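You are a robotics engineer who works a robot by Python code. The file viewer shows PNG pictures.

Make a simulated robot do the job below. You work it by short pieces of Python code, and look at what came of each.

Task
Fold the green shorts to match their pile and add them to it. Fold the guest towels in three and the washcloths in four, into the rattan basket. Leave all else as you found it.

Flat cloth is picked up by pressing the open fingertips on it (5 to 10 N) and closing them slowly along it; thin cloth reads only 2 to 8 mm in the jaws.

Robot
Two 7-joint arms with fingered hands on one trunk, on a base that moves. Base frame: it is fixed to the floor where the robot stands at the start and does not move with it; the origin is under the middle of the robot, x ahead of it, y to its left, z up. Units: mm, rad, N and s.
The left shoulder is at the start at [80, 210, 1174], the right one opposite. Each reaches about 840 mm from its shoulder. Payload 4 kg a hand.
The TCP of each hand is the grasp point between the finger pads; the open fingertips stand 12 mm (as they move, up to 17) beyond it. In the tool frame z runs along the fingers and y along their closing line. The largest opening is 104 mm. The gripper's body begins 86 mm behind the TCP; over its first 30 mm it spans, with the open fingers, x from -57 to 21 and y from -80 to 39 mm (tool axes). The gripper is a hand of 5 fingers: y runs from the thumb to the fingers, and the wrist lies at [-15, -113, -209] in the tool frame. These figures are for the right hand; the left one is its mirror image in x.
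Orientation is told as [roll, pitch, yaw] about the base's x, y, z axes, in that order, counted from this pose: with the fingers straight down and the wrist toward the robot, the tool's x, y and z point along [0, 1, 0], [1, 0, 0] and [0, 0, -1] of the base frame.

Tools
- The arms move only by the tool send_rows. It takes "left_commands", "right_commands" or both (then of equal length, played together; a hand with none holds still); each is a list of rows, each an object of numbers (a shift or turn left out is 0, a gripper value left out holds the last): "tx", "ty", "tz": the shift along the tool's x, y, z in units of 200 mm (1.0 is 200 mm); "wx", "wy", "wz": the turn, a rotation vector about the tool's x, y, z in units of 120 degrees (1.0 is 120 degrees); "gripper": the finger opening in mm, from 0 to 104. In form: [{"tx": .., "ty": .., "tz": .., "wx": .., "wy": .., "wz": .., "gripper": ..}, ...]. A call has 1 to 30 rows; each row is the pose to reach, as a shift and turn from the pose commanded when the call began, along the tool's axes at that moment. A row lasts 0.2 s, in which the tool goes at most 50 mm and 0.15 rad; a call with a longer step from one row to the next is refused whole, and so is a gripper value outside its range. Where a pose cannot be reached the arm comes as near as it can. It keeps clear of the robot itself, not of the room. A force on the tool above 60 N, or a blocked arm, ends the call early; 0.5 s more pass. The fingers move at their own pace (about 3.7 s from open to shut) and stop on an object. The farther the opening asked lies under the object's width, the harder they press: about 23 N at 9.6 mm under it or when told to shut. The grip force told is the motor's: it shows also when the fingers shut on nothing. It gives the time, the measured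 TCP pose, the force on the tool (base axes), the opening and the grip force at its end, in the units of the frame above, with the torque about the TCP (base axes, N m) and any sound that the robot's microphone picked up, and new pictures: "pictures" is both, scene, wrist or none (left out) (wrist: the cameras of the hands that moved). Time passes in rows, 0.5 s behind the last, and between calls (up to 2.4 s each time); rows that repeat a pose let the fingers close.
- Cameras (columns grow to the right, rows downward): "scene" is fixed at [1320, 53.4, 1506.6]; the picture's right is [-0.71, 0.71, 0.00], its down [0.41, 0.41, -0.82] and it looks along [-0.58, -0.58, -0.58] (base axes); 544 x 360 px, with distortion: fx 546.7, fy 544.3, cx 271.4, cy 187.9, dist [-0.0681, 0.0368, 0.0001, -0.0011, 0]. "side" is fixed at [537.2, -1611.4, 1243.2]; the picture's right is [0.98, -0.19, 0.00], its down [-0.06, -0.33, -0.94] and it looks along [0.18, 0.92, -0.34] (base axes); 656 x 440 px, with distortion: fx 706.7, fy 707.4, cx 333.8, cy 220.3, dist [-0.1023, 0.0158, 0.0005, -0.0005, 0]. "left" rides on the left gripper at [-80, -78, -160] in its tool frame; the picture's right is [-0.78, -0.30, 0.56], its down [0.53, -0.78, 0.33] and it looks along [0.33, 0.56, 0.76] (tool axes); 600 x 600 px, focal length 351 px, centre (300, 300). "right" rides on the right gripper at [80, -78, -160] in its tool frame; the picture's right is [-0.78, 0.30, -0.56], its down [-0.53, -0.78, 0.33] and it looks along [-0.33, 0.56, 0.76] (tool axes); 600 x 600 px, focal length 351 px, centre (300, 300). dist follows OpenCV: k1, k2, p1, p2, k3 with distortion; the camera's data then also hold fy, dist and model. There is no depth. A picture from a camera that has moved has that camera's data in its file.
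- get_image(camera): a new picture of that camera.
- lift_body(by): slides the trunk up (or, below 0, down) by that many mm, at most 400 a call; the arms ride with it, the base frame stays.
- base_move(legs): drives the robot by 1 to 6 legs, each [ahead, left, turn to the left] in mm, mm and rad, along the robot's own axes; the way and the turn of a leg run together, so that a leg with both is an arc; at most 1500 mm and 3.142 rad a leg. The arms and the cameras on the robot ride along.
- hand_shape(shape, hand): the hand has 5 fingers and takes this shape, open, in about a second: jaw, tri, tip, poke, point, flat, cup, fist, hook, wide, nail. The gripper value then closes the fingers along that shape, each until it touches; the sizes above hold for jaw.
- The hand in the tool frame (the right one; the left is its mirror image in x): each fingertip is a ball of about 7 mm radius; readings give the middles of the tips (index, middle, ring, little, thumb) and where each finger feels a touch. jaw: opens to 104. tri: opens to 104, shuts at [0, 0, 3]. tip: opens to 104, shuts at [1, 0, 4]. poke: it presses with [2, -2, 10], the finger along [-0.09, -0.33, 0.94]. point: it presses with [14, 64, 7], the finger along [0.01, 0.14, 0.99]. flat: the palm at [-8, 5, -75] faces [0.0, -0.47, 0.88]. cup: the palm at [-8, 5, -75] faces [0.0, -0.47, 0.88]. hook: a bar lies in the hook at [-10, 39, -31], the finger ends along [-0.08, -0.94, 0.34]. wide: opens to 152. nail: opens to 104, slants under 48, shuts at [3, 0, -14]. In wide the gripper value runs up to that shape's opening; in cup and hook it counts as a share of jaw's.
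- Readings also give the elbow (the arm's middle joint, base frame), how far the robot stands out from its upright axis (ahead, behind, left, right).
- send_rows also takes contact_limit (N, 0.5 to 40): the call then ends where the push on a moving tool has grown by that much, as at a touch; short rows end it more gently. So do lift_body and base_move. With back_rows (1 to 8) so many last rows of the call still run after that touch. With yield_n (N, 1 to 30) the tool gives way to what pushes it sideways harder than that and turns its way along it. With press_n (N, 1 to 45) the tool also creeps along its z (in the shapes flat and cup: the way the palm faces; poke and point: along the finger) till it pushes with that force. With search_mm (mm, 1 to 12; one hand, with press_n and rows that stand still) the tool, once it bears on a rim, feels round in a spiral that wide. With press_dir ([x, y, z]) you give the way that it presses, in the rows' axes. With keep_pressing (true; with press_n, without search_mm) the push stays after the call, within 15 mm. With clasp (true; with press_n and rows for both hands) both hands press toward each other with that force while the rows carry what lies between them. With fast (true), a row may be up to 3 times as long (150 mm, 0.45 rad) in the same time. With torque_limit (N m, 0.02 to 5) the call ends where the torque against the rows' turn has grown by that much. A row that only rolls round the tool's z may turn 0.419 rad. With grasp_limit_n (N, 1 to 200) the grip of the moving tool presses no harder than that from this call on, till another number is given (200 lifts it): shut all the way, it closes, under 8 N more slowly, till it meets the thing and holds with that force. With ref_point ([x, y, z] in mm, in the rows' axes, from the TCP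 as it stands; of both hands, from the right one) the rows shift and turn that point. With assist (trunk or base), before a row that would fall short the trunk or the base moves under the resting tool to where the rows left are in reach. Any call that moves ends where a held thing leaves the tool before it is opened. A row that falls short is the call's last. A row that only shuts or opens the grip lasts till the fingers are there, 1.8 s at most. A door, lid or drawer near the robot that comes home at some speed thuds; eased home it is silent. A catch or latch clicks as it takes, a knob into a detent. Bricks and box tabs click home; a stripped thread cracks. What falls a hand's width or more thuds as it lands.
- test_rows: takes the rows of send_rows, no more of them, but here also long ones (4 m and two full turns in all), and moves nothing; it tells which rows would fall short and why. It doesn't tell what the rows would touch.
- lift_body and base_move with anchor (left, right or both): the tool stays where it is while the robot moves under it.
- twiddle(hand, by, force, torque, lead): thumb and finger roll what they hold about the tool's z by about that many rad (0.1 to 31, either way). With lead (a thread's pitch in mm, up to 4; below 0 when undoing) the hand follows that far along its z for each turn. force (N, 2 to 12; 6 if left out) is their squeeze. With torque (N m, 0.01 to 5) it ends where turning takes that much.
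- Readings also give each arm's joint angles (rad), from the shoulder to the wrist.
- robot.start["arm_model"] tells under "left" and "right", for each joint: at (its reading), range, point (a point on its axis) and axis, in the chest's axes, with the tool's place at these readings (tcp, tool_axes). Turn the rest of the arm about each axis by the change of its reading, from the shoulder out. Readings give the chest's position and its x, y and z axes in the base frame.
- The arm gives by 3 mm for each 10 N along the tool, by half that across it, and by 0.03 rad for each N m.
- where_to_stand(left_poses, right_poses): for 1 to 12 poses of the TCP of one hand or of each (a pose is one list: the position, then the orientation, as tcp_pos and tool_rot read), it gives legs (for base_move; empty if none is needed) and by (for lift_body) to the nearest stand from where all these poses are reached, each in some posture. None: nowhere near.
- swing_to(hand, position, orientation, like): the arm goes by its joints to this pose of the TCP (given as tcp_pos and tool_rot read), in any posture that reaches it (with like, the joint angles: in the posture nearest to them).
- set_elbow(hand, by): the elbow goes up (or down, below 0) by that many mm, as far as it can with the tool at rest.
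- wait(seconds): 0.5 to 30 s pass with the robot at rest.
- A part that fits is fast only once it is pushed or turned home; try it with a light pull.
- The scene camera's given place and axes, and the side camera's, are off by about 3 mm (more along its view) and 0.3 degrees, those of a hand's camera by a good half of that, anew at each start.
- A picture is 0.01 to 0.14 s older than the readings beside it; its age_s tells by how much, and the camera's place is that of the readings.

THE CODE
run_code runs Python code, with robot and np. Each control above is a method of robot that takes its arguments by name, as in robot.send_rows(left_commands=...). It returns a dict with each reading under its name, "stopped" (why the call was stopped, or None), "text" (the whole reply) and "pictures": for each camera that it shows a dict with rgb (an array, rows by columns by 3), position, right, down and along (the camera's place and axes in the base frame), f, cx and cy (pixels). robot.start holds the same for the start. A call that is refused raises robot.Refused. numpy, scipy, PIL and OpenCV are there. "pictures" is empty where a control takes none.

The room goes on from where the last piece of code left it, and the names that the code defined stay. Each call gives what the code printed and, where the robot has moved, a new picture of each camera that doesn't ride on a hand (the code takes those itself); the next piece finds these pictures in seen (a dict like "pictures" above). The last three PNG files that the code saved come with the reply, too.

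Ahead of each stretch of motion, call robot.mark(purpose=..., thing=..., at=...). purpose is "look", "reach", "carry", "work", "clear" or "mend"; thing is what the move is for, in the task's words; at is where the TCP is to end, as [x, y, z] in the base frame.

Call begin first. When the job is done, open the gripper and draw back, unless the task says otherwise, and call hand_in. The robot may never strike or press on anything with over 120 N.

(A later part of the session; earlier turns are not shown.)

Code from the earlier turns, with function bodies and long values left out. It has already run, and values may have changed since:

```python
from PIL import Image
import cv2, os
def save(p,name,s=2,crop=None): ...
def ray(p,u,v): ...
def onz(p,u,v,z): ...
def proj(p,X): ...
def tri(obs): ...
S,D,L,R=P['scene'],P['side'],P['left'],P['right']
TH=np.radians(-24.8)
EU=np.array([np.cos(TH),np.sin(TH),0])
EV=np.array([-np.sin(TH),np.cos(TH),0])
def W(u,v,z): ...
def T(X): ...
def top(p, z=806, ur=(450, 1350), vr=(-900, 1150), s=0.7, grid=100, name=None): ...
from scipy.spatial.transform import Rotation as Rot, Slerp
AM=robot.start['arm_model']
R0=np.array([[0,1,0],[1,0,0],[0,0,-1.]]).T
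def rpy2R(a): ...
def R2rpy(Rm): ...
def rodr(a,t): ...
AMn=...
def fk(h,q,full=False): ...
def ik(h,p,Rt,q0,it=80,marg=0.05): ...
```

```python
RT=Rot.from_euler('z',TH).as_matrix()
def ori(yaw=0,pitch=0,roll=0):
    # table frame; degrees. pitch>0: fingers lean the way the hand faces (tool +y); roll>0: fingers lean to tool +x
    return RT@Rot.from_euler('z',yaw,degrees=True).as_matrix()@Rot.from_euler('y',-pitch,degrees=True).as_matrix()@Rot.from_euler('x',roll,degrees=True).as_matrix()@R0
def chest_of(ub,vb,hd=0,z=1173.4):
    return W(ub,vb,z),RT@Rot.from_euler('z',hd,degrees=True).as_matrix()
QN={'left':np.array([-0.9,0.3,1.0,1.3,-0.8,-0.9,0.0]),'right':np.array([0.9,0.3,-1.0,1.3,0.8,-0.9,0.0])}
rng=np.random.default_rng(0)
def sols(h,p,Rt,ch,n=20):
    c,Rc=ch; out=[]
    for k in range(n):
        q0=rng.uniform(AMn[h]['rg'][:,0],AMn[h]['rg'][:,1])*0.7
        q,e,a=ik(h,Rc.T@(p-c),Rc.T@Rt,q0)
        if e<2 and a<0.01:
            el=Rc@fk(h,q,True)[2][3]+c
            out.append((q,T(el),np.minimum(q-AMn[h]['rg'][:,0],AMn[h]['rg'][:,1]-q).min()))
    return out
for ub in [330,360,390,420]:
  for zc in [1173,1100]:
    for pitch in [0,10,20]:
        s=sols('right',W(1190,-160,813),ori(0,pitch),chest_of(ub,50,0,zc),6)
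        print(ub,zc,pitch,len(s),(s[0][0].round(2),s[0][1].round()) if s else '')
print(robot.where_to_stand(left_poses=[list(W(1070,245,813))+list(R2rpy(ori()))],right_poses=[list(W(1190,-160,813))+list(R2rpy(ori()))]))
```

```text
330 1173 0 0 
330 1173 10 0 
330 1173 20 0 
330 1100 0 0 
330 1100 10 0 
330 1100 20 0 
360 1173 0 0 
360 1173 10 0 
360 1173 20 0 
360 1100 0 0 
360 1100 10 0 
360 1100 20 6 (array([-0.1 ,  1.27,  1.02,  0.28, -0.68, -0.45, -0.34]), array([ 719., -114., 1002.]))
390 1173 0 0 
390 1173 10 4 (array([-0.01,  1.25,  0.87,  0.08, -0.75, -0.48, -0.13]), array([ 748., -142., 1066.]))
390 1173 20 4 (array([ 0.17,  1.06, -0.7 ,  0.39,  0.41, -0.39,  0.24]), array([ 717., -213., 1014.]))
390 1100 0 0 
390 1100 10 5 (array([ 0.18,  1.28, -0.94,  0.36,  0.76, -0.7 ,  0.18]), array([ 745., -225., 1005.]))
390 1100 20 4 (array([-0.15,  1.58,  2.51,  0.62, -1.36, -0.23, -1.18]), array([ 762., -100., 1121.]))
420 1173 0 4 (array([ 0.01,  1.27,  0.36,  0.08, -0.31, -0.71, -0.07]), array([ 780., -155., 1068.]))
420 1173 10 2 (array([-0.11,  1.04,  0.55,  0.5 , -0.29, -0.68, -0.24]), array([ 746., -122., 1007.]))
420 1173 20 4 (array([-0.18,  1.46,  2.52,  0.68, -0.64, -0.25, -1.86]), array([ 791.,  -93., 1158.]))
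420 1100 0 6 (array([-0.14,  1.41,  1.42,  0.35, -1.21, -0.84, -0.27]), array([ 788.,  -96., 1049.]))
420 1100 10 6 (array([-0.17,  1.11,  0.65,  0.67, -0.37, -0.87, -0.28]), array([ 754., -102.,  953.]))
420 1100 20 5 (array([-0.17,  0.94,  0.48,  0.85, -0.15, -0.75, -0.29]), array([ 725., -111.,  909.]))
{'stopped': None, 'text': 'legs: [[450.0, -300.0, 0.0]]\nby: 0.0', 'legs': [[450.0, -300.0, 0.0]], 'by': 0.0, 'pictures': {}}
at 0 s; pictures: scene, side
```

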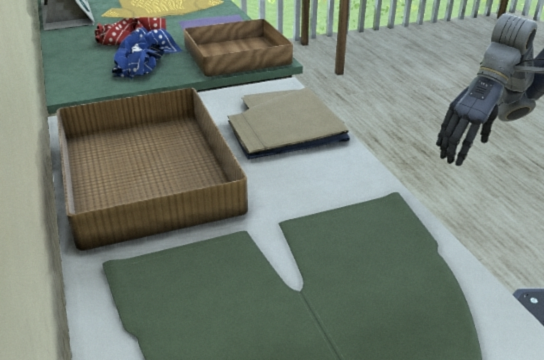

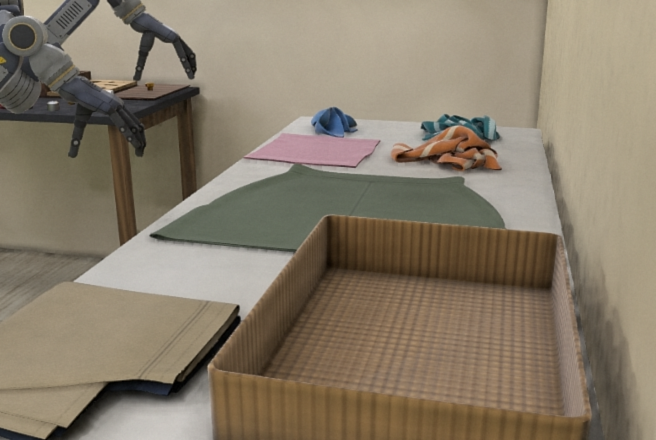

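```python
ST=dict(robot.start)
def upd(r):
    for k,v in r.items():
        if k not in('pictures',): ST[k]=v
    return r
def base_pose():
    x,y,h=ST['robot x, y, heading']; t=T([x,y,0]); return t[0],t[1],np.degrees(h-TH)
def leg_to(u,v,hd,frm=None):
    x,y,h=ST['robot x, y, heading'] if frm is None else (*W(frm[0],frm[1],0)[:2],np.radians(frm[2])+TH)
    g=W(u,v,0)[:2]-np.array([x,y]); dh=np.radians(hd)+TH-h
    c,s=np.cos(h),np.sin(h); d=np.array([c*g[0]+s*g[1],-s*g[0]+c*g[1]])
    if abs(dh)>1e-4:
        V=np.array([[np.sin(dh),-(1-np.cos(dh))],[1-np.cos(dh),np.sin(dh)]])/dh; d=np.linalg.solve(V,d)
    return [float(d[0]),float(d[1]),float(dh)]
def pose(h): return np.array(ST[h+'_tcp_pos'],float),rpy2R(ST[h+'_tool_rot'])
def ypr(Rm):
    a=Rot.from_matrix(RT.T@Rm@R0.T).as_euler('xyz',degrees=True); return np.array([a[2],-a[1],a[0]])
def status(r=None):
    if r is not None and r.get('stopped'): print('STOPPED:',r['stopped'])
    print('t',ST['time_s'],'base',np.round(base_pose(),1),'chest z',ST['chest position'][2])
    for h in('left','right'):
        p,Rm=pose(h)
        print(h[0],T(p).round(1),'ypr',ypr(Rm).round(1),'F',T(ST[h+'_ft_force']).round(1),'w',ST[h+'_gripper_width'],'g',ST[h+'_grasp_force'],'elb',T(ST[h+'_elbow']).round(),'q',np.round(ST[h+'_joint angles'],2))
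def pic(c): return robot.get_image(camera=c)['pictures'][c]
robot.mark(purpose='reach',thing='green shorts',at=list(W(1190,-160,813)))
r=upd(robot.base_move(legs=[leg_to(275,10,15)]))
print(r['text']); status(r)
P1={c:pic(c) for c in['scene','side','left','right']}
save(P1['side'],'side.png',2)
Image.fromarray(np.hstack([P1['left']['rgb'],P1['right']['rgb']])).save('hands.png')
```

```text
time_s: 2.5
left_tcp_pos: [722.9, -186.2, 1019.4]
left_tool_rot: [0.003, 0.004, -0.185]
left_ft_force: [-0.9, 1.3, 0.1]
left_moment: [-0.09, 0.11, -0.05]
left_gripper_width: 103.7
left_grasp_force: 0.1
left_shape: jaw
left_fingertips: [[-5.8, 57.9, 2.6], [11.4, 59.3, 4.1], [28.2, 59.8, 0.7], [42.8, 56.8, -19.3], [-0.2, -59.4, 2.5]]
left_joint angles: [-1.237, 1.075, 0.848, 1.824, -0.995, -1.688, -0.162]
left_elbow: [399.0, -174.0, 1019.0]
right_tcp_pos: [565.3, -493.6, 934.6]
right_tool_rot: [0.003, 0.002, -0.183]
right_ft_force: [-0.4, 0.2, 0.0]
right_moment: [-0.07, 0.0, -0.17]
right_gripper_width: 103.7
right_grasp_force: 0.1
right_shape: jaw
right_fingertips: [[6.2, 57.8, 3.1], [-11.4, 58.0, 3.8], [-28.1, 59.1, 0.4], [-43.6, 57.5, -18.3], [0.0, -58.8, 1.6]]
right_joint angles: [1.606, 0.614, -1.145, 2.267, 0.764, -1.714, 0.089]
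right_elbow: [246.0, -489.0, 924.0]
trunk travel left (down, up): [-549.0, 291.0]
robot x, y, heading: [258.4, -110.3, -0.186]
stands out: [550.0, 270.0, 290.0, 450.0]
chest position: [261.5, -111.8, 1173.4]
chest axes: [[0.9833, -0.182, -0.0024], [0.182, 0.9833, 0.0018], [0.0021, -0.0022, 1.0]]
t 2.5 base [280.8   8.3  14.1] chest z 1173.4
l [ 734.3  134.2 1019.4] ypr [14.2 -0.2  0.2] F [-1.4  0.8  0.1] w 103.7 g 0.1 elb [ 435.    9. 1019.] q [-1.24  1.08  0.85  1.82 -1.   -1.69 -0.16]
r [ 720.2 -211.   934.6] ypr [14.3 -0.1  0.2] F [-0.4  0.   0. ] w 103.7 g 0.1 elb [ 428. -341.  924.] q [ 1.61  0.61 -1.14  2.27  0.76 -1.71  0.09]
at 2 s; pictures: scene, side, side.png, hands.png
```

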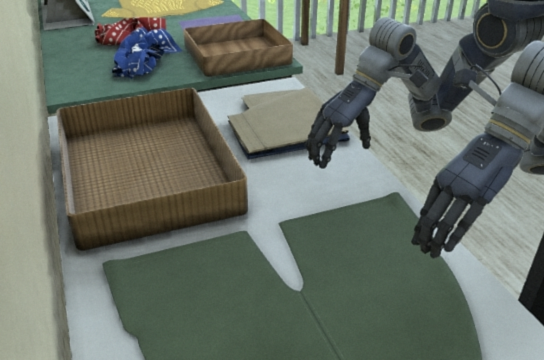

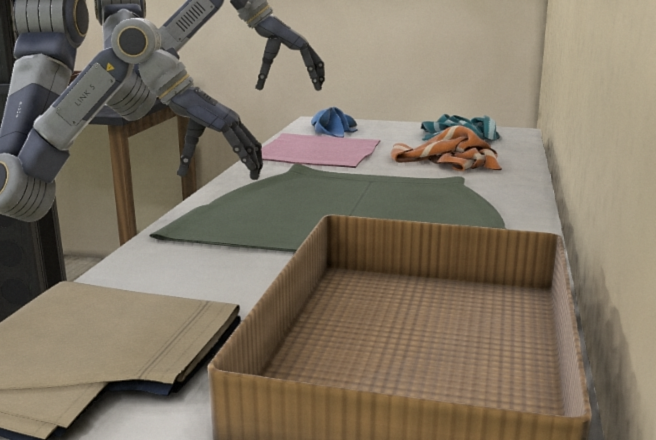

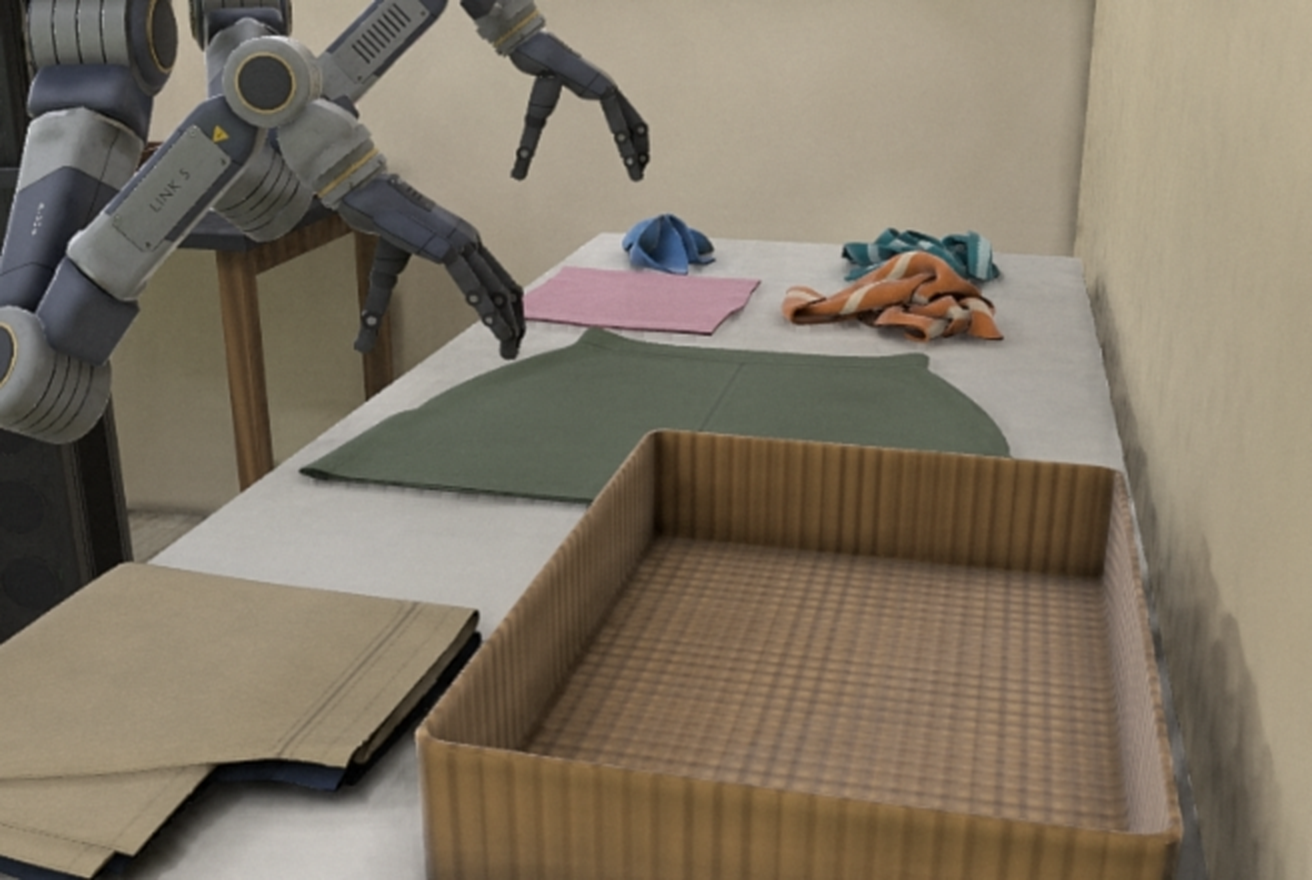

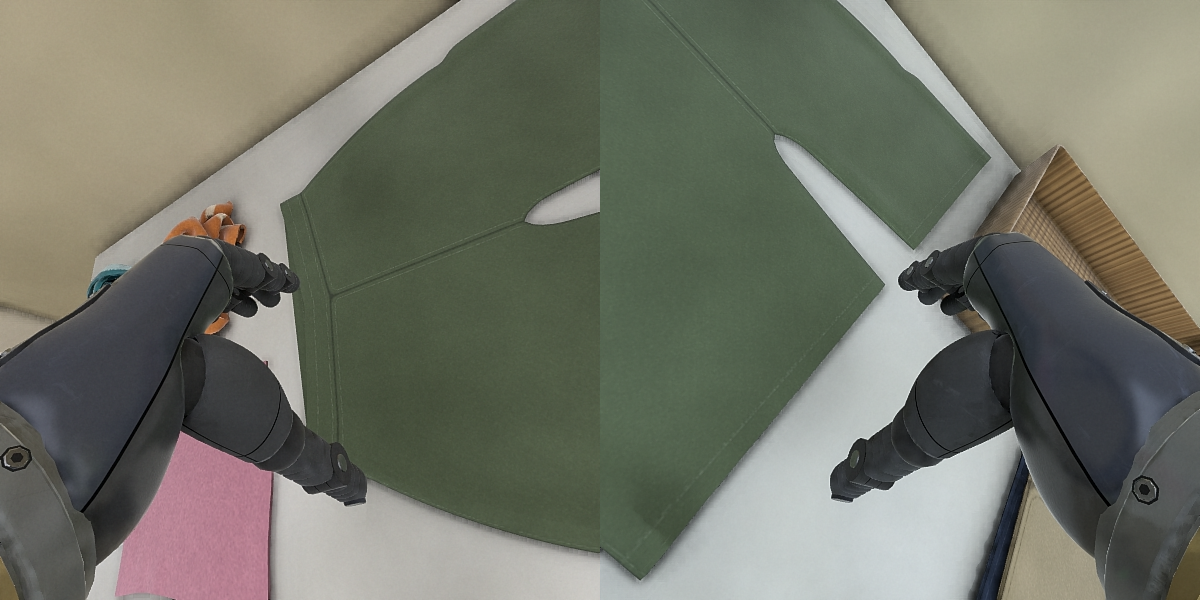

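```python
def inrobot(X):
    x,y,h=ST['robot x, y, heading']; d=np.asarray(X)-np.array([x,y,0]); return np.array([np.cos(h)*d[0]+np.sin(h)*d[1],-np.sin(h)*d[0]+np.cos(h)*d[1],d[2]])
for nm,p,u,v in[('side silhouette',P1['side'],65,275),('side edge2',P1['side'],45,275),('side edge3',P1['side'],37,260),('scene sil',P1['scene'],519,299),('scene sil up',P1['scene'],543,232)]:
    o,d=ray(p,u,v); o=inrobot(o); d2=inrobot(ray(p,u,v)[0]+d)-o
    print(nm,[ (o+d2*(y-o[1])/d2[1]).round().tolist() for y in(-120,-80,0,80,120)])
L1,R1=P1['left'],P1['right']
for nm,obs in dict(crotch=[(S,751/2.5,727/2.5),(L1,524,221),(R1,174,134)],farhem=[(S,259/2.5,658/2.5),(R1,390,157)],nearhem=[(S,992/2.5,482/2.5),(D,332/2.2,518/2.2),(R1,40,579)],farwaist=[(L,355,23),(L1,280,204)],wc=[(L,393,85),(L1,333,297),(R,281,32)],inner1=[(R1,285,285),(S,698/2.5,557/2.5)],inner2=[(R1,314,249),(S,616/2.5,577/2.5)]).items():
    X,e=tri(obs); print(nm,T(X).round(1),e)
Image.fromarray(np.hstack([top(L1,808,(540,1290),(-280,340),1.1,50),top(R1,808,(540,1290),(-280,340),1.1,50)])).save('t1.png')
im=np.clip(P1['side']['rgb'][150:330,0:120].astype(float)*3,0,255).astype(np.uint8); Image.fromarray(im).resize((600,900),Image.LANCZOS).save('a.png')
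```

```text
side silhouette [[11.0, -120.0, 662.0], [-5.0, -80.0, 644.0], [-39.0, 0.0, 608.0], [-72.0, 80.0, 573.0], [-88.0, 120.0, 555.0]]
side edge2 [[-31.0, -120.0, 662.0], [-49.0, -80.0, 644.0], [-84.0, 0.0, 608.0], [-120.0, 80.0, 573.0], [-138.0, 120.0, 555.0]]
side edge3 [[-43.0, -120.0, 695.0], [-61.0, -80.0, 678.0], [-98.0, 0.0, 645.0], [-134.0, 80.0, 611.0], [-152.0, 120.0, 594.0]]
scene sil [[-159.0, -120.0, 373.0], [-61.0, -80.0, 468.0], [135.0, 0.0, 658.0], [332.0, 80.0, 848.0], [430.0, 120.0, 943.0]]
scene sil up [[-150.0, -120.0, 624.0], [-53.0, -80.0, 698.0], [142.0, 0.0, 846.0], [337.0, 80.0, 994.0], [435.0, 120.0, 1068.0]]
crotch [892.2 -12.1 805.4] [3.2, 1.6, 2.3]
farhem [1210.7 -194.9  811.2] [2.8, 2.8]
nearhem [ 582.4 -204.5  809.8] [4.7, 0.9, 4.9]
farwaist [1081.6  276.7  810. ] [1.9, 1.9]
wc [885.8 213.2 808.1] [2.2, 1.2, 1.9]
inner1 [ 861.  -201.1  806.2] [2.7, 2.7]
inner2 [ 931.6 -199.7  806.1] [2.8, 2.8]
at 2 s; pictures: t1.png, a.png
```

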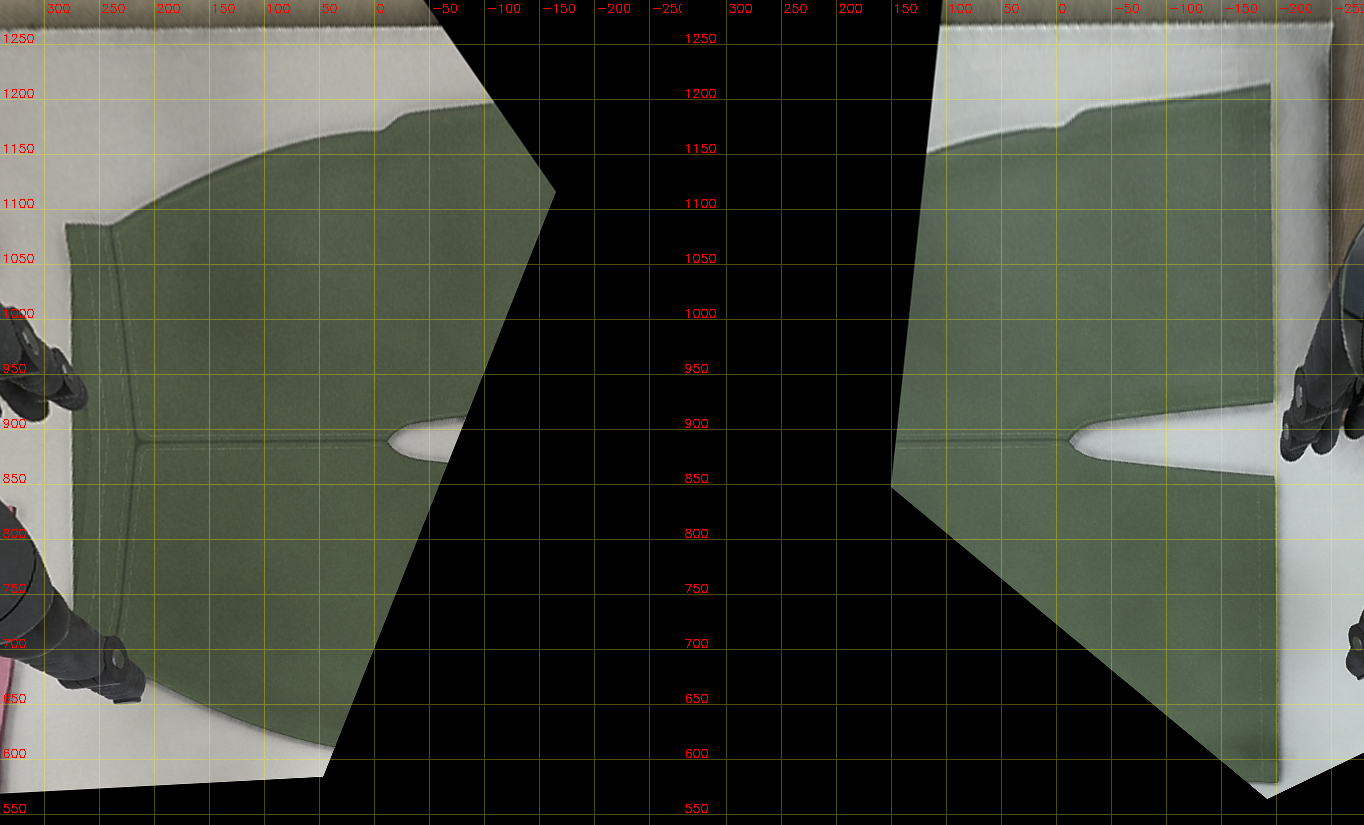

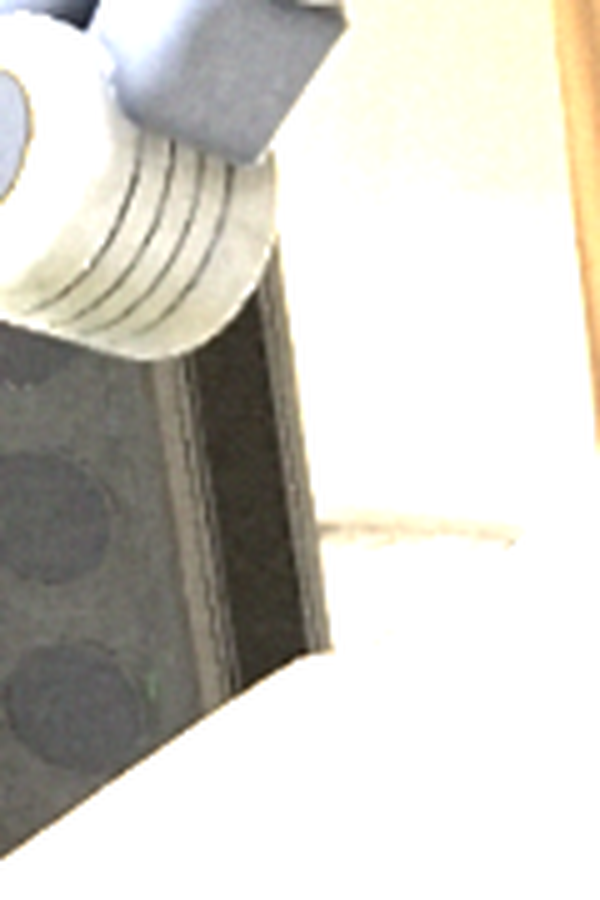

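```python
from scipy.interpolate import PchipInterpolator, CubicSpline
def mkrows(h,poses):
    p0,Rm=pose(h); rows=[]
    for p,Rt,g in poses:
        d=Rm.T@(p-p0)/200; w=Rot.from_matrix(Rm.T@Rt).as_rotvec()/np.radians(120)
        row=dict(tx=d[0],ty=d[1],tz=d[2],wx=w[0],wy=w[1],wz=w[2]); row={k:float(round(v,5)) for k,v in row.items()}
        if g is not None: row['gripper']=float(np.clip(g,0,104))
        rows.append(row)
    return rows
def plan(left=None,right=None,step=35,rstep=0.11,ease=True):
    # waypoints: (u,v,z,yaw,pitch,roll[,grip]) in the table frame; both lists the same length
    wp={h:w for h,w in(('left',left),('right',right)) if w is not None}
    A={};G={}
    for h,w in wp.items():
        p,Rm=pose(h); a=[np.r_[T(p),ypr(Rm)]]+[np.array(x[:6],float) for x in w]; a=np.array(a)
        a[0,3]+=360*np.round((a[1,3]-a[0,3])/360); A[h]=a
        G[h]=[x[6] if len(x)>6 else None for x in w]
    n=len(next(iter(A.values())))
    seg=np.zeros(n-1)
    for a in A.values():
        d=np.diff(a,axis=0); seg=np.maximum(seg,np.maximum(np.linalg.norm(d[:,:3],axis=1)/step,np.radians(np.linalg.norm(d[:,3:],axis=1))/rstep))
    s=np.r_[0,np.cumsum(np.maximum(seg,1e-2))]; F={h:PchipInterpolator(s,a) for h,a in A.items()}
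    N=max(1,int(np.ceil(s[-1]+(1.5 if ease else 0))))
    while True:
        w=np.ones(N)
        if ease and N>=4: w[0]=0.5; w[-1]=0.35; w[-2]=0.75
        ss=np.cumsum(w)/w.sum()*s[-1]; out={}; ok=True
        for h in A:
            V=F[h](ss); ps=[]; pp,Rp=pose(h)
            for t,x in zip(ss,V):
                k=min(n-2,np.searchsorted(s,t-1e-9)-1); p=W(*x[:3]); Rt=ori(*x[3:])
                if np.linalg.norm(p-pp)>48 or Rot.from_matrix(Rp.T@Rt).magnitude()>0.145: ok=False
                pp,Rp=p,Rt; ps.append((p,Rt,G[h][max(k,0)]))
            out[h]=ps
        if ok: return out
        N+=1
def test(pl):
    n=len(next(iter(pl.values()))); idx=list(range(n)) if n<=30 else list(np.round(np.linspace(0,n-1,30)).astype(int))
    r=robot.test_rows(**{h+'_commands':mkrows(h,[ps[i] for i in idx]) for h,ps in pl.items()}); print(n,'rows:',r['text']); return r
def run(pl,show=True,**kw):
    n=len(next(iter(pl.values()))); k=int(np.ceil(n/30)); cuts=np.round(np.linspace(0,n,k+1)).astype(int)
    for a,b in zip(cuts[:-1],cuts[1:]):
        r=upd(robot.send_rows(**{h+'_commands':mkrows(h,ps[a:b]) for h,ps in pl.items()},**kw))
        if r.get('stopped'): break
    if show: status(r); extra(r)
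    return r
KNOWN=set(robot.start.keys())
def extra(r):
    for l in r['text'].split('\n'):
        if l.split(':')[0] not in KNOWN and l.strip(): print('  |',l)
def drive(u,v,hd,**kw):
    r=upd(robot.base_move(legs=[leg_to(u,v,hd)],**kw)); status(r); extra(r); return r
def hands(name='hands.png',s=1):
    global HL,HR
    HL,HR=pic('left'),pic('right'); im=Image.fromarray(np.hstack([HL['rgb'],HR['rgb']]))
    im.resize((int(im.width*s),int(im.height*s)),Image.LANCZOS).save(name)
drive(455,45,0)
pl=plan(left=[(1000,230,930,0,0,0,45),(1050,245,840,0,0,0,45)],right=[(1000,-150,960,0,0,0,45),(1173,-160,840,0,0,0,45)])
test(pl)
```

```text
t 4.7 base [4.534e+02 4.590e+01 2.000e-01] chest z 1173.4
l [ 922.3   56.5 1020.1] ypr [-0.  -0.2  0.2] F [-0.3  0.4 -0.4] w 103.7 g 0.0 elb [ 603.    9. 1019.] q [-1.24  1.08  0.85  1.83 -1.   -1.69 -0.16]
r [ 824.1 -274.7  934.9] ypr [ 0.1 -0.   0.2] F [ 0.8 -1.2  0.7] w 103.7 g 0.1 elb [ 510. -328.  924.] q [ 1.61  0.61 -1.15  2.27  0.76 -1.71  0.09]
14 rows: every row is in reach
left fingertips at the last pose, as now bent (base frame): [[1106.0, -247.0, 838.0], [1114.0, -232.0, 837.0], [1122.0, -217.0, 841.0], [1126.0, -202.0, 860.0], [1002.0, -192.0, 838.0]]
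right fingertips at the last pose, as now bent (base frame): [[1053.0, -655.0, 838.0], [1046.0, -671.0, 837.0], [1039.0, -687.0, 841.0], [1031.0, -699.0, 860.0], [944.0, -612.0, 839.0]]
at 5 s; pictures: scene, side
```

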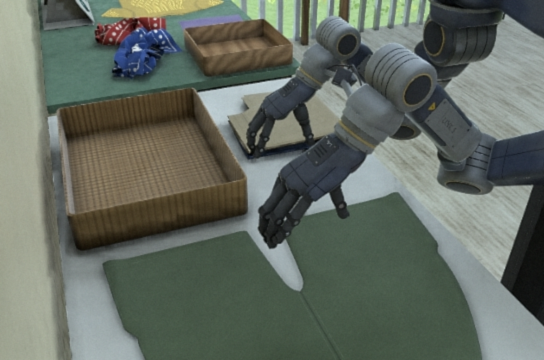

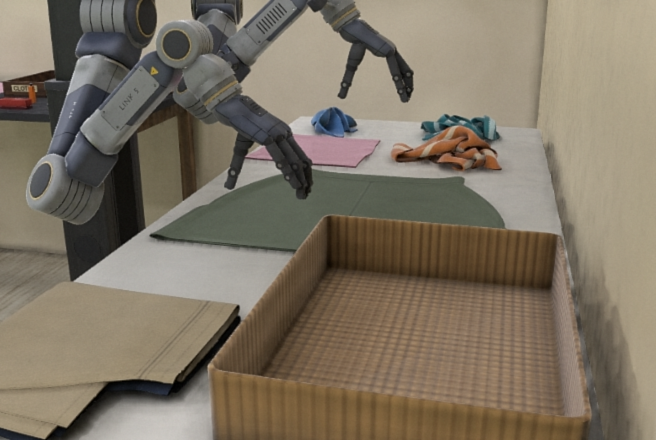

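```python
robot.mark(purpose='reach',thing='green shorts',at=list(W(1173,-160,815)))
r=run(pl)
hands()
print(ST['left_fingertips'],ST['right_fingertips'])
```

```text
t 8.5 base [4.534e+02 4.590e+01 2.000e-01] chest z 1173.5
l [1049.6  246.   841. ] ypr [-0.1  0.1 -0.1] F [-1.9  0.6 -2.1] w 45.6 g 0.0 elb [693.  99. 973.] q [-0.7   0.86  1.19  1.47 -0.47 -1.23 -0.57]
r [1172.4 -159.3  840.1] ypr [ 0.1 -0.   0.1] F [-1.9  1.1  0.7] w 45.6 g 0.0 elb [ 772. -271. 1025.] q [ 0.36  1.09 -0.98  0.81  0.63 -0.99  0.34]
  | left joints allow a turn about the tool's z of: [1.92, -2.269]
  | right joints allow a turn about the tool's z of: [1.047, -0.873]
[[-5.9, 30.8, 4.1], [11.1, 30.5, 4.0], [26.9, 29.6, -0.1], [41.3, 32.1, -12.4], [0.1, -30.0, 3.8]] [[5.9, 30.1, 4.1], [-11.5, 29.5, 3.7], [-26.9, 29.6, -0.4], [-42.6, 32.0, -13.1], [-0.1, -30.2, 2.9]]
at 9 s; pictures: scene, side, hands.png
```

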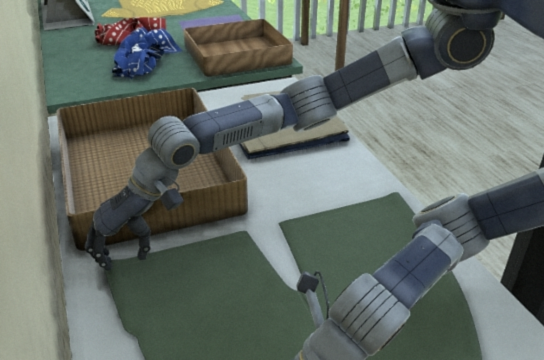

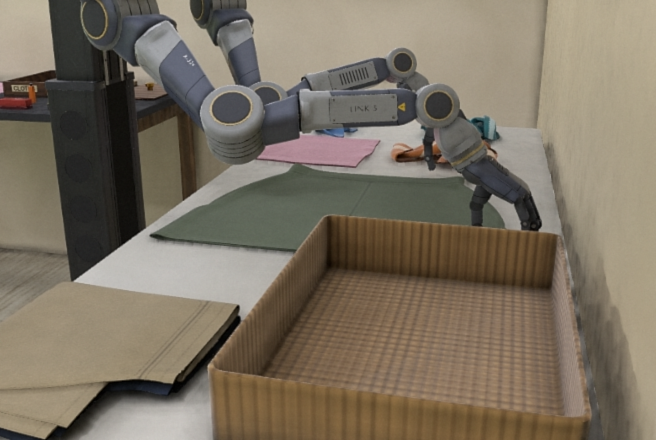

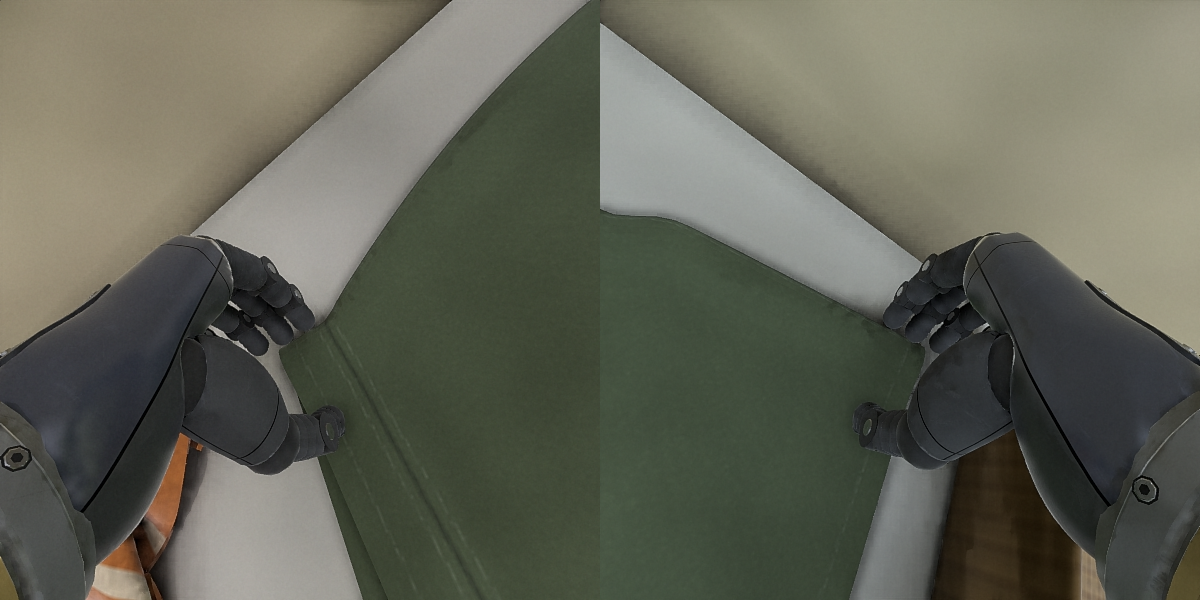

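```python
print(T(onz(HL,281,349,808)).round(),T(onz(HL,326,321,808)).round(),T(onz(HR,324,348,808)).round(),T(onz(HR,283,324,808)).round())
print(tri([(HL,281,349),(L1,280,204)]),T(tri([(HL,281,349),(L1,280,204)])[0]),T(tri([(HR,324,348),(R1,390,157)])[0]))
```

```text
[1087.  278.  808.] [1086.  238.  808.] [1212. -194.  808.] [1210. -158.  808.]
(array([1107.3, -201.4,  803.8]), [1.2, 1.2]) [1089.65965138  281.63290672  803.8       ] [1211.30880545 -193.34473835  808.5       ]
at 9 s; pictures: none, as the robot has not moved
```

```python
def still(hs,grips,**kw):
    r=upd(robot.send_rows(**{h+'_commands':[({} if g is None else {'gripper':float(g)}) or {'tz':0.0} for g in grips] for h in hs},**kw)); return r
def pinch(hs,f=7,n0=5,show=True):
    w=max(ST[h+'_gripper_width'] for h in hs)
    r=still(hs,[None]*n0,press_n=f)
    if show: print('pressed',[(T(ST[h+'_tcp_pos']).round(1).tolist(),ST[h+'_ft_force'][2]) for h in hs],r['stopped'])
    gs=list(np.arange(w-5,3,-5))+[0,0,0]
    r=still(hs,gs,press_n=f)
    if show: status(r); extra(r)
    return r
run(plan(left=[(1051,247,823,0,0,0)],right=[(1174,-161,823,0,0,0)]),show=False)
pinch(['left','right'])
hands()
```

```text
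pressed [([1051.9, 246.2, 813.2], 9.0), ([1173.7, -161.4, 814.1], 2.3)] None
t 15.5 base [4.534e+02 4.590e+01 2.000e-01] chest z 1173.5
l [1052.1  246.1  813.1] ypr [-0.   0.4 -0. ] F [-1.8  0.6  7.7] w 7.8 g 23.0 elb [686. 106. 962.] q [-0.7   0.82  1.2   1.42 -0.42 -1.15 -0.56]
r [1174.4 -160.4  812.5] ypr [0.1 0.4 0.2] F [-0.3  0.1  7.8] w 10.5 g 22.6 elb [ 770. -263. 1018.] q [ 0.34  1.06 -0.97  0.73  0.62 -0.91  0.31]
  | left_mean force: [-0.57, 1.22, 6.92]
  | right_mean force: [0.22, -0.48, 6.98]
  | left joints allow a turn about the tool's z of: [1.92, -2.094]
  | right joints allow a turn about the tool's z of: [1.047, -0.698]
at 16 s; pictures: scene, side, hands.png
```

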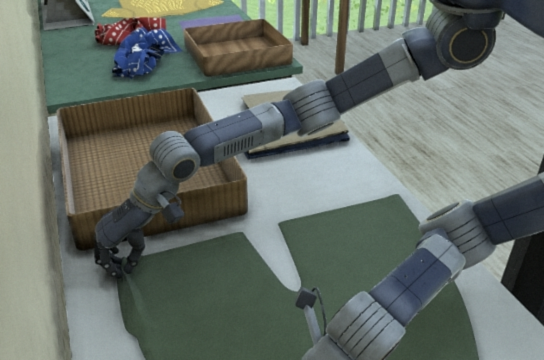

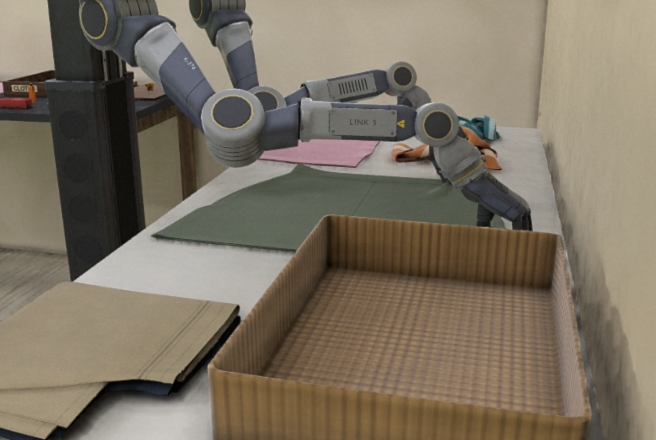

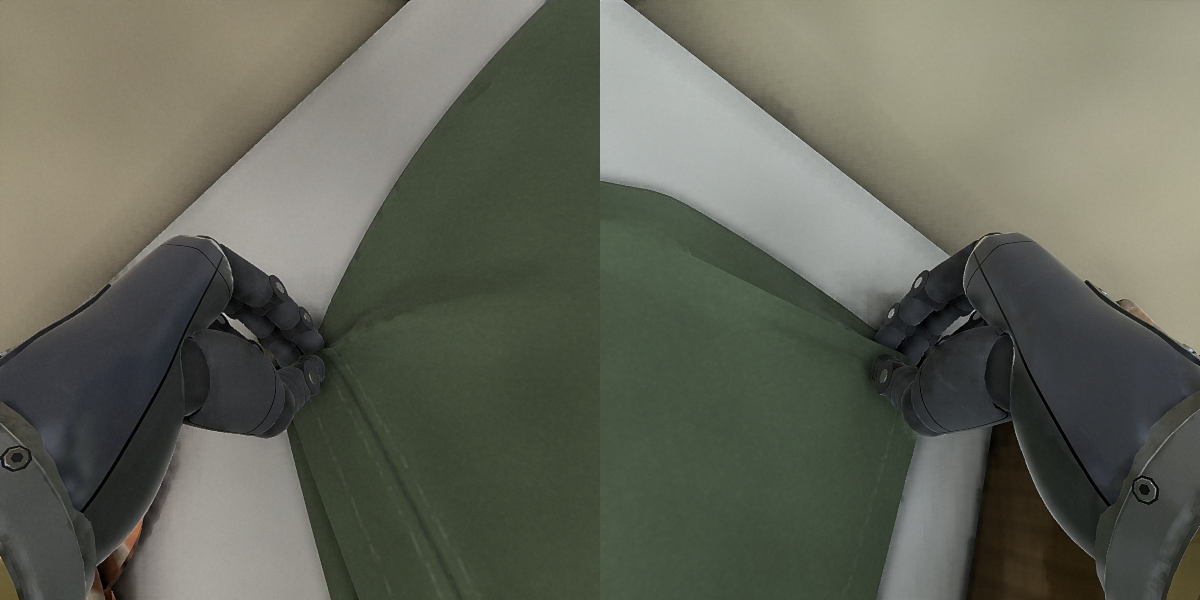

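```python
ZT=802
def fixed():
    global SC,SD
    SC,SD=pic('scene'),pic('side')
fixed()
Image.fromarray(np.hstack([top(SC,807,(540,1290),(-280,340),1.1,50),top(SD,807,(540,1290),(-280,340),1.1,50)])).save('t1.png')
def arc(uc,r,hz,v,phis,z0=815,yaw=0,pitch=lambda f:0):
    return [(uc+r*np.cos(np.radians(f)),v,z0+hz*np.sin(np.radians(f)),yaw,pitch(f),0) for f in phis]
ph=[20,45,70,90]
pl=plan(left=arc(900,148,125,246,ph),right=arc(900,268,225,-160,ph),step=28)
test(pl)
```

```text
16 rows: every row is in reach
left fingertips at the last pose, as now bent (base frame): [[929.0, -164.0, 932.0], [935.0, -148.0, 933.0], [938.0, -132.0, 936.0], [946.0, -119.0, 948.0], [918.0, -154.0, 936.0]]
right fingertips at the last pose, as now bent (base frame): [[765.0, -521.0, 1035.0], [758.0, -537.0, 1035.0], [748.0, -550.0, 1038.0], [744.0, -565.0, 1051.0], [749.0, -519.0, 1038.0]]
at 16 s; pictures: scene, side, t1.png
```

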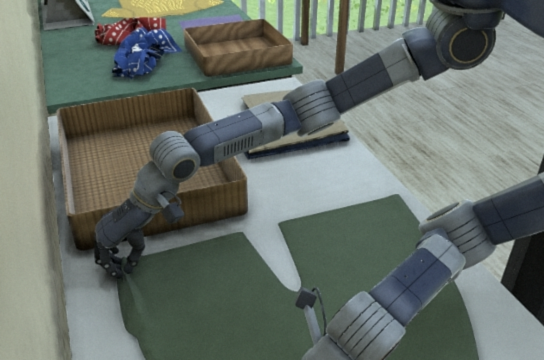

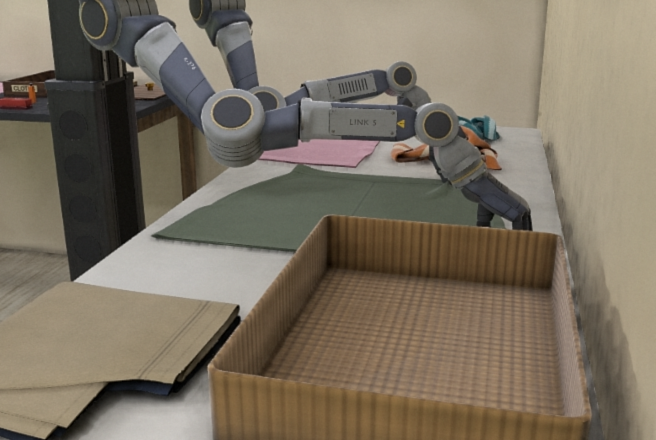

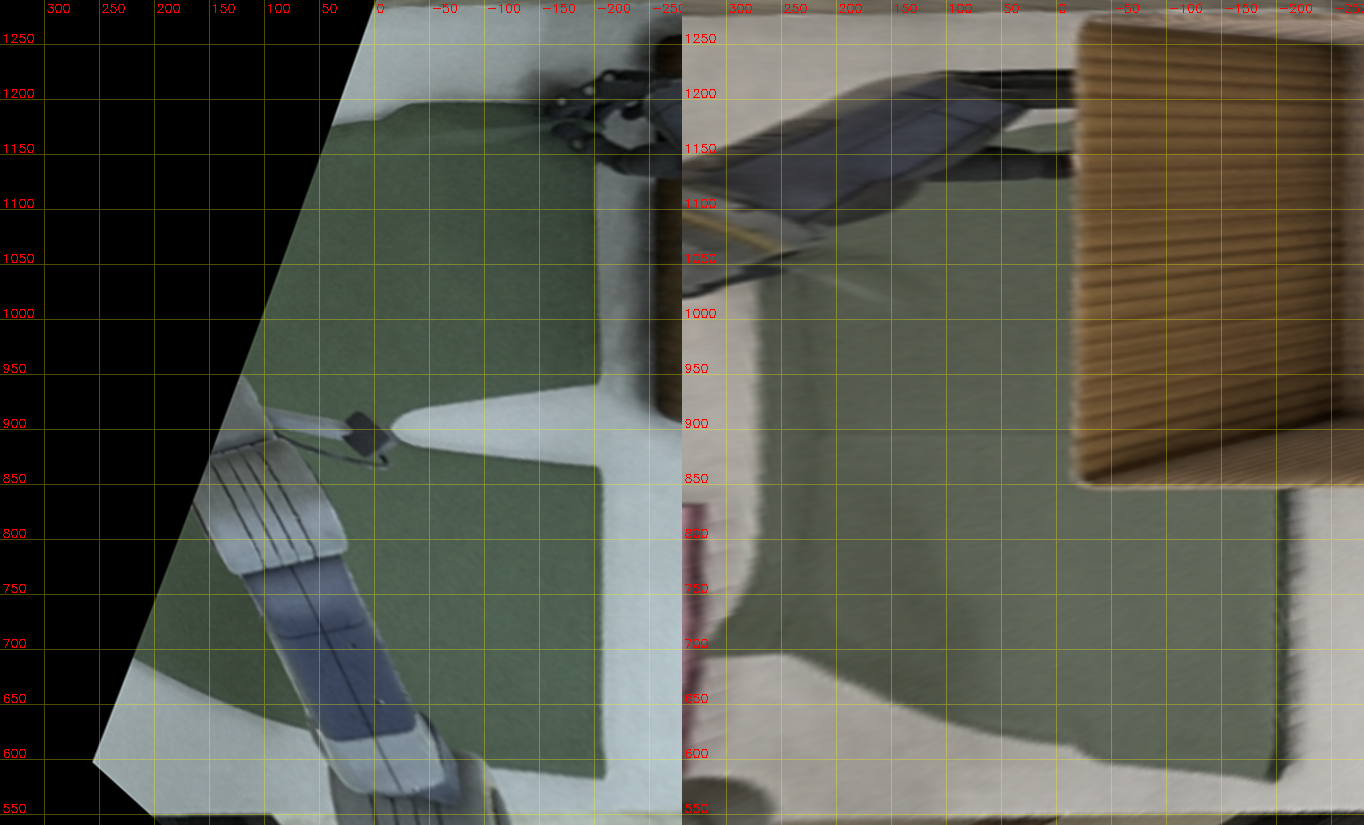

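```python
robot.mark(purpose='work',thing='green shorts (fold leg onto leg)',at=list(W(645,-160,825)))
pl=plan(left=arc(897,150,125,246,ph),right=arc(897,270,225,-160,ph),step=28)
r=run(pl); hands()
```

```text
t 19.2 base [4.534e+02 4.590e+01 2.000e-01] chest z 1173.6
l [896.7 245.9 935.8] ypr [-0.  -0.5  0.3] F [ 0.1  1.7 -0.4] w 3.9 g 22.8 elb [639.  73. 960.] q [-0.96  0.8   1.21  2.15 -0.52 -1.73 -0.66]
r [ 898.  -158.9 1038.4] ypr [-0.3 -0.3 -0.2] F [-0.5  0.4  0.4] w 3.5 g 23.3 elb [ 694. -395. 1070.] q [ 0.91  1.25 -1.    2.11  0.97 -1.84  0.84]
  | left joints allow a turn about the tool's z of: [0.524, -3.665]
  | right joints allow a turn about the tool's z of: [0.873, -2.793]
at 19 s; pictures: scene, side, hands.png
```

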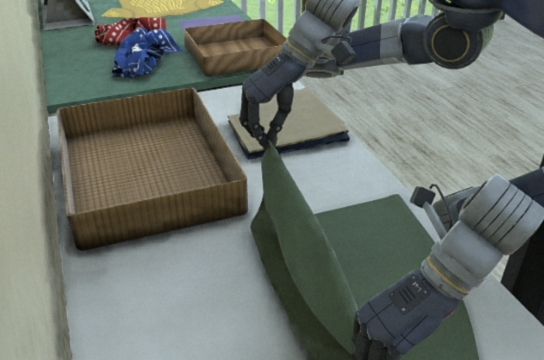

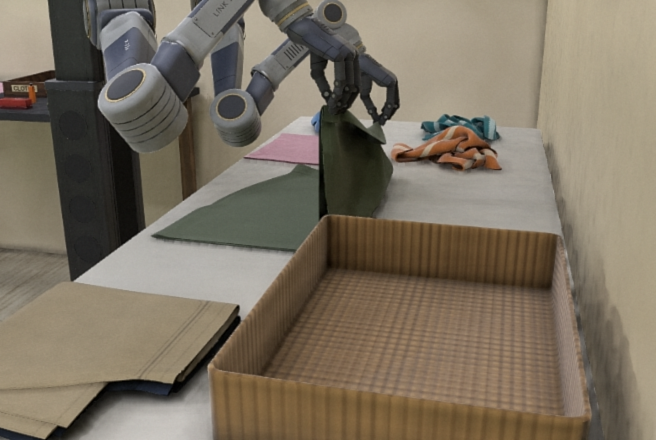

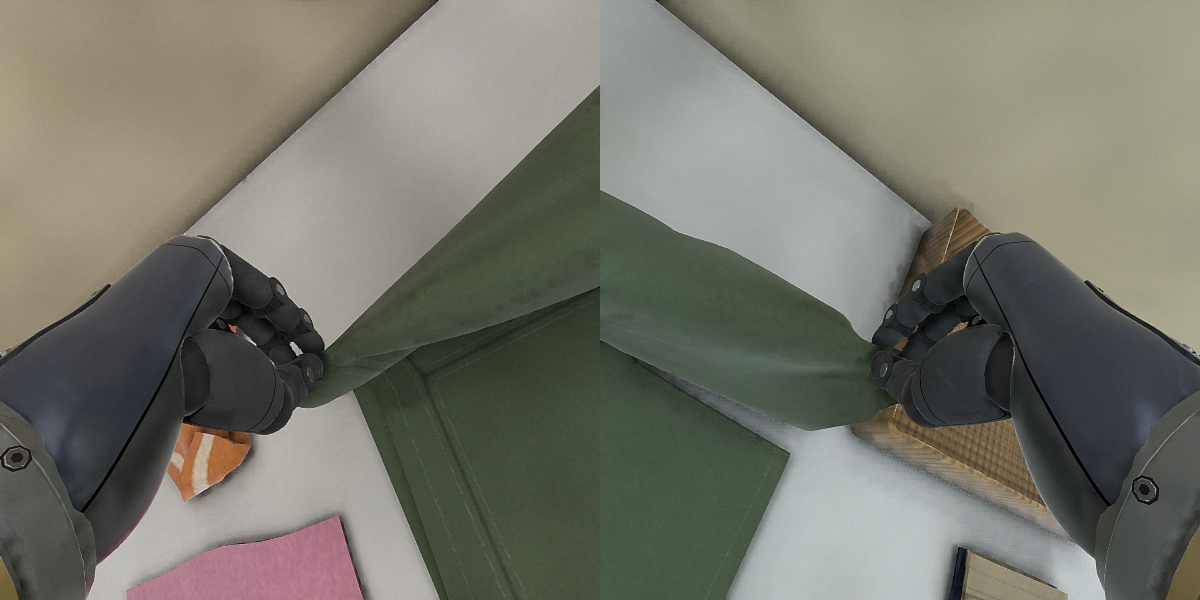

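```python
drive(205,45,0,anchor='both')
ph=[110,135,155]
pl=plan(left=[(850,246,932,0,3,0),(800,246,900,0,8,0),(765,246,860,0,12,0)],right=[(810,-160,1022,0,3,0),(725,-160,965,0,8,0),(660,-160,885,0,12,0)],step=28)
test(pl)
r=run(pl); hands()
```

```text
t 27.1 base [199.5  43.2  -0. ] chest z 1173.8
l [894.3 247.2 935.5] ypr [ 0.3 -0.4  0.1] F [-0.8  1.1 -1.5] w 3.9 g 22.7 elb [ 526.  128. 1052.] q [-0.42  1.19  0.97  1.07 -0.66 -1.26 -0.43]
r [ 896.7 -156.6 1038.2] ypr [-0.2 -0.3 -0.2] F [-0.7 -1.   1. ] w 3.5 g 22.6 elb [ 543. -307. 1127.] q [ 0.45  1.45 -1.01  1.03  0.87 -1.39  0.43]
12 rows: every row is in reach
left fingertips at the last pose, as now bent (base frame): [[806.0, -107.0, 858.0], [809.0, -90.0, 859.0], [812.0, -75.0, 861.0], [819.0, -60.0, 873.0], [796.0, -97.0, 860.0]]
right fingertips at the last pose, as now bent (base frame): [[546.0, -423.0, 883.0], [535.0, -436.0, 884.0], [525.0, -449.0, 886.0], [518.0, -462.0, 898.0], [532.0, -420.0, 884.0]]
t 30.1 base [199.5  43.2  -0. ] chest z 1174.4
l [764.3 246.  860. ] ypr [ 0.1 11.8 -0.2] F [-1.4  2.  -0.5] w 3.9 g 23.0 elb [376. 107. 931.] q [-0.9   0.64  1.27  1.76 -0.21 -1.16 -0.56]
r [ 659.7 -160.3  884.7] ypr [-0.2 11.9  0. ] F [-1.3 -0.2  1. ] w 3.1 g 22.8 elb [ 301. -363.  950.] q [ 1.38  0.72 -1.72  2.17  0.22 -1.25  0.7 ]
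  | left joints allow a turn about the tool's z of: [1.745, -3.316]
  | right joints allow a turn about the tool's z of: [1.047, -4.014]
at 30 s; pictures: scene, side, hands.png
```

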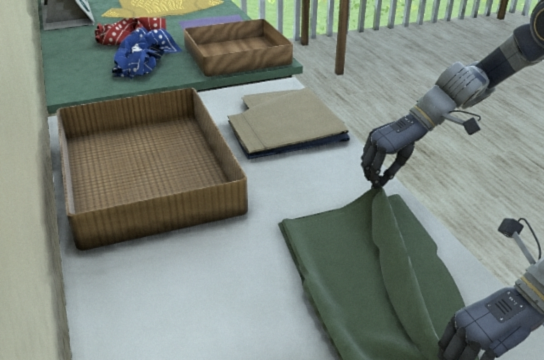

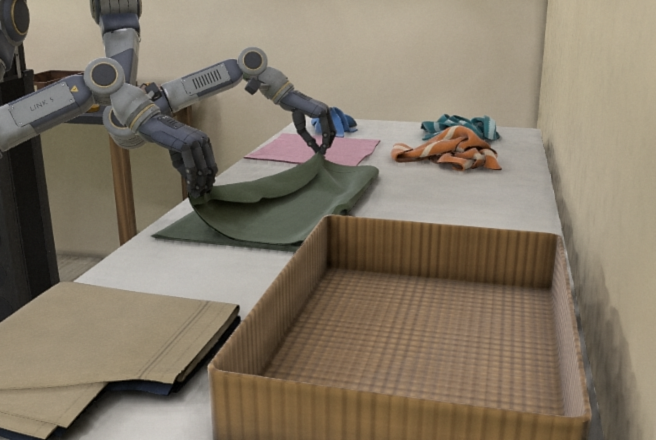

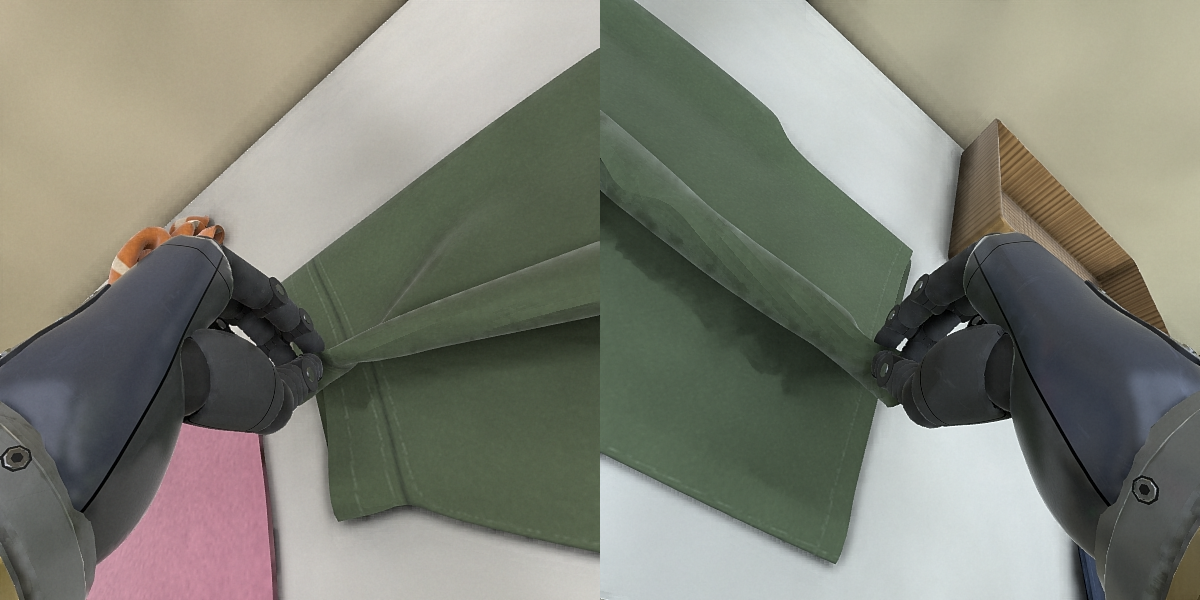

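```python
fixed()
Image.fromarray(np.hstack([top(HL,810,(540,1000),(-260,330),1.15,50),top(HR,810,(540,1000),(-260,330),1.15,50)])).save('t1.png')
save(SC,'a.png',4,(250,150,544,360))
```

```text
at 31 s; pictures: t1.png, a.png
```

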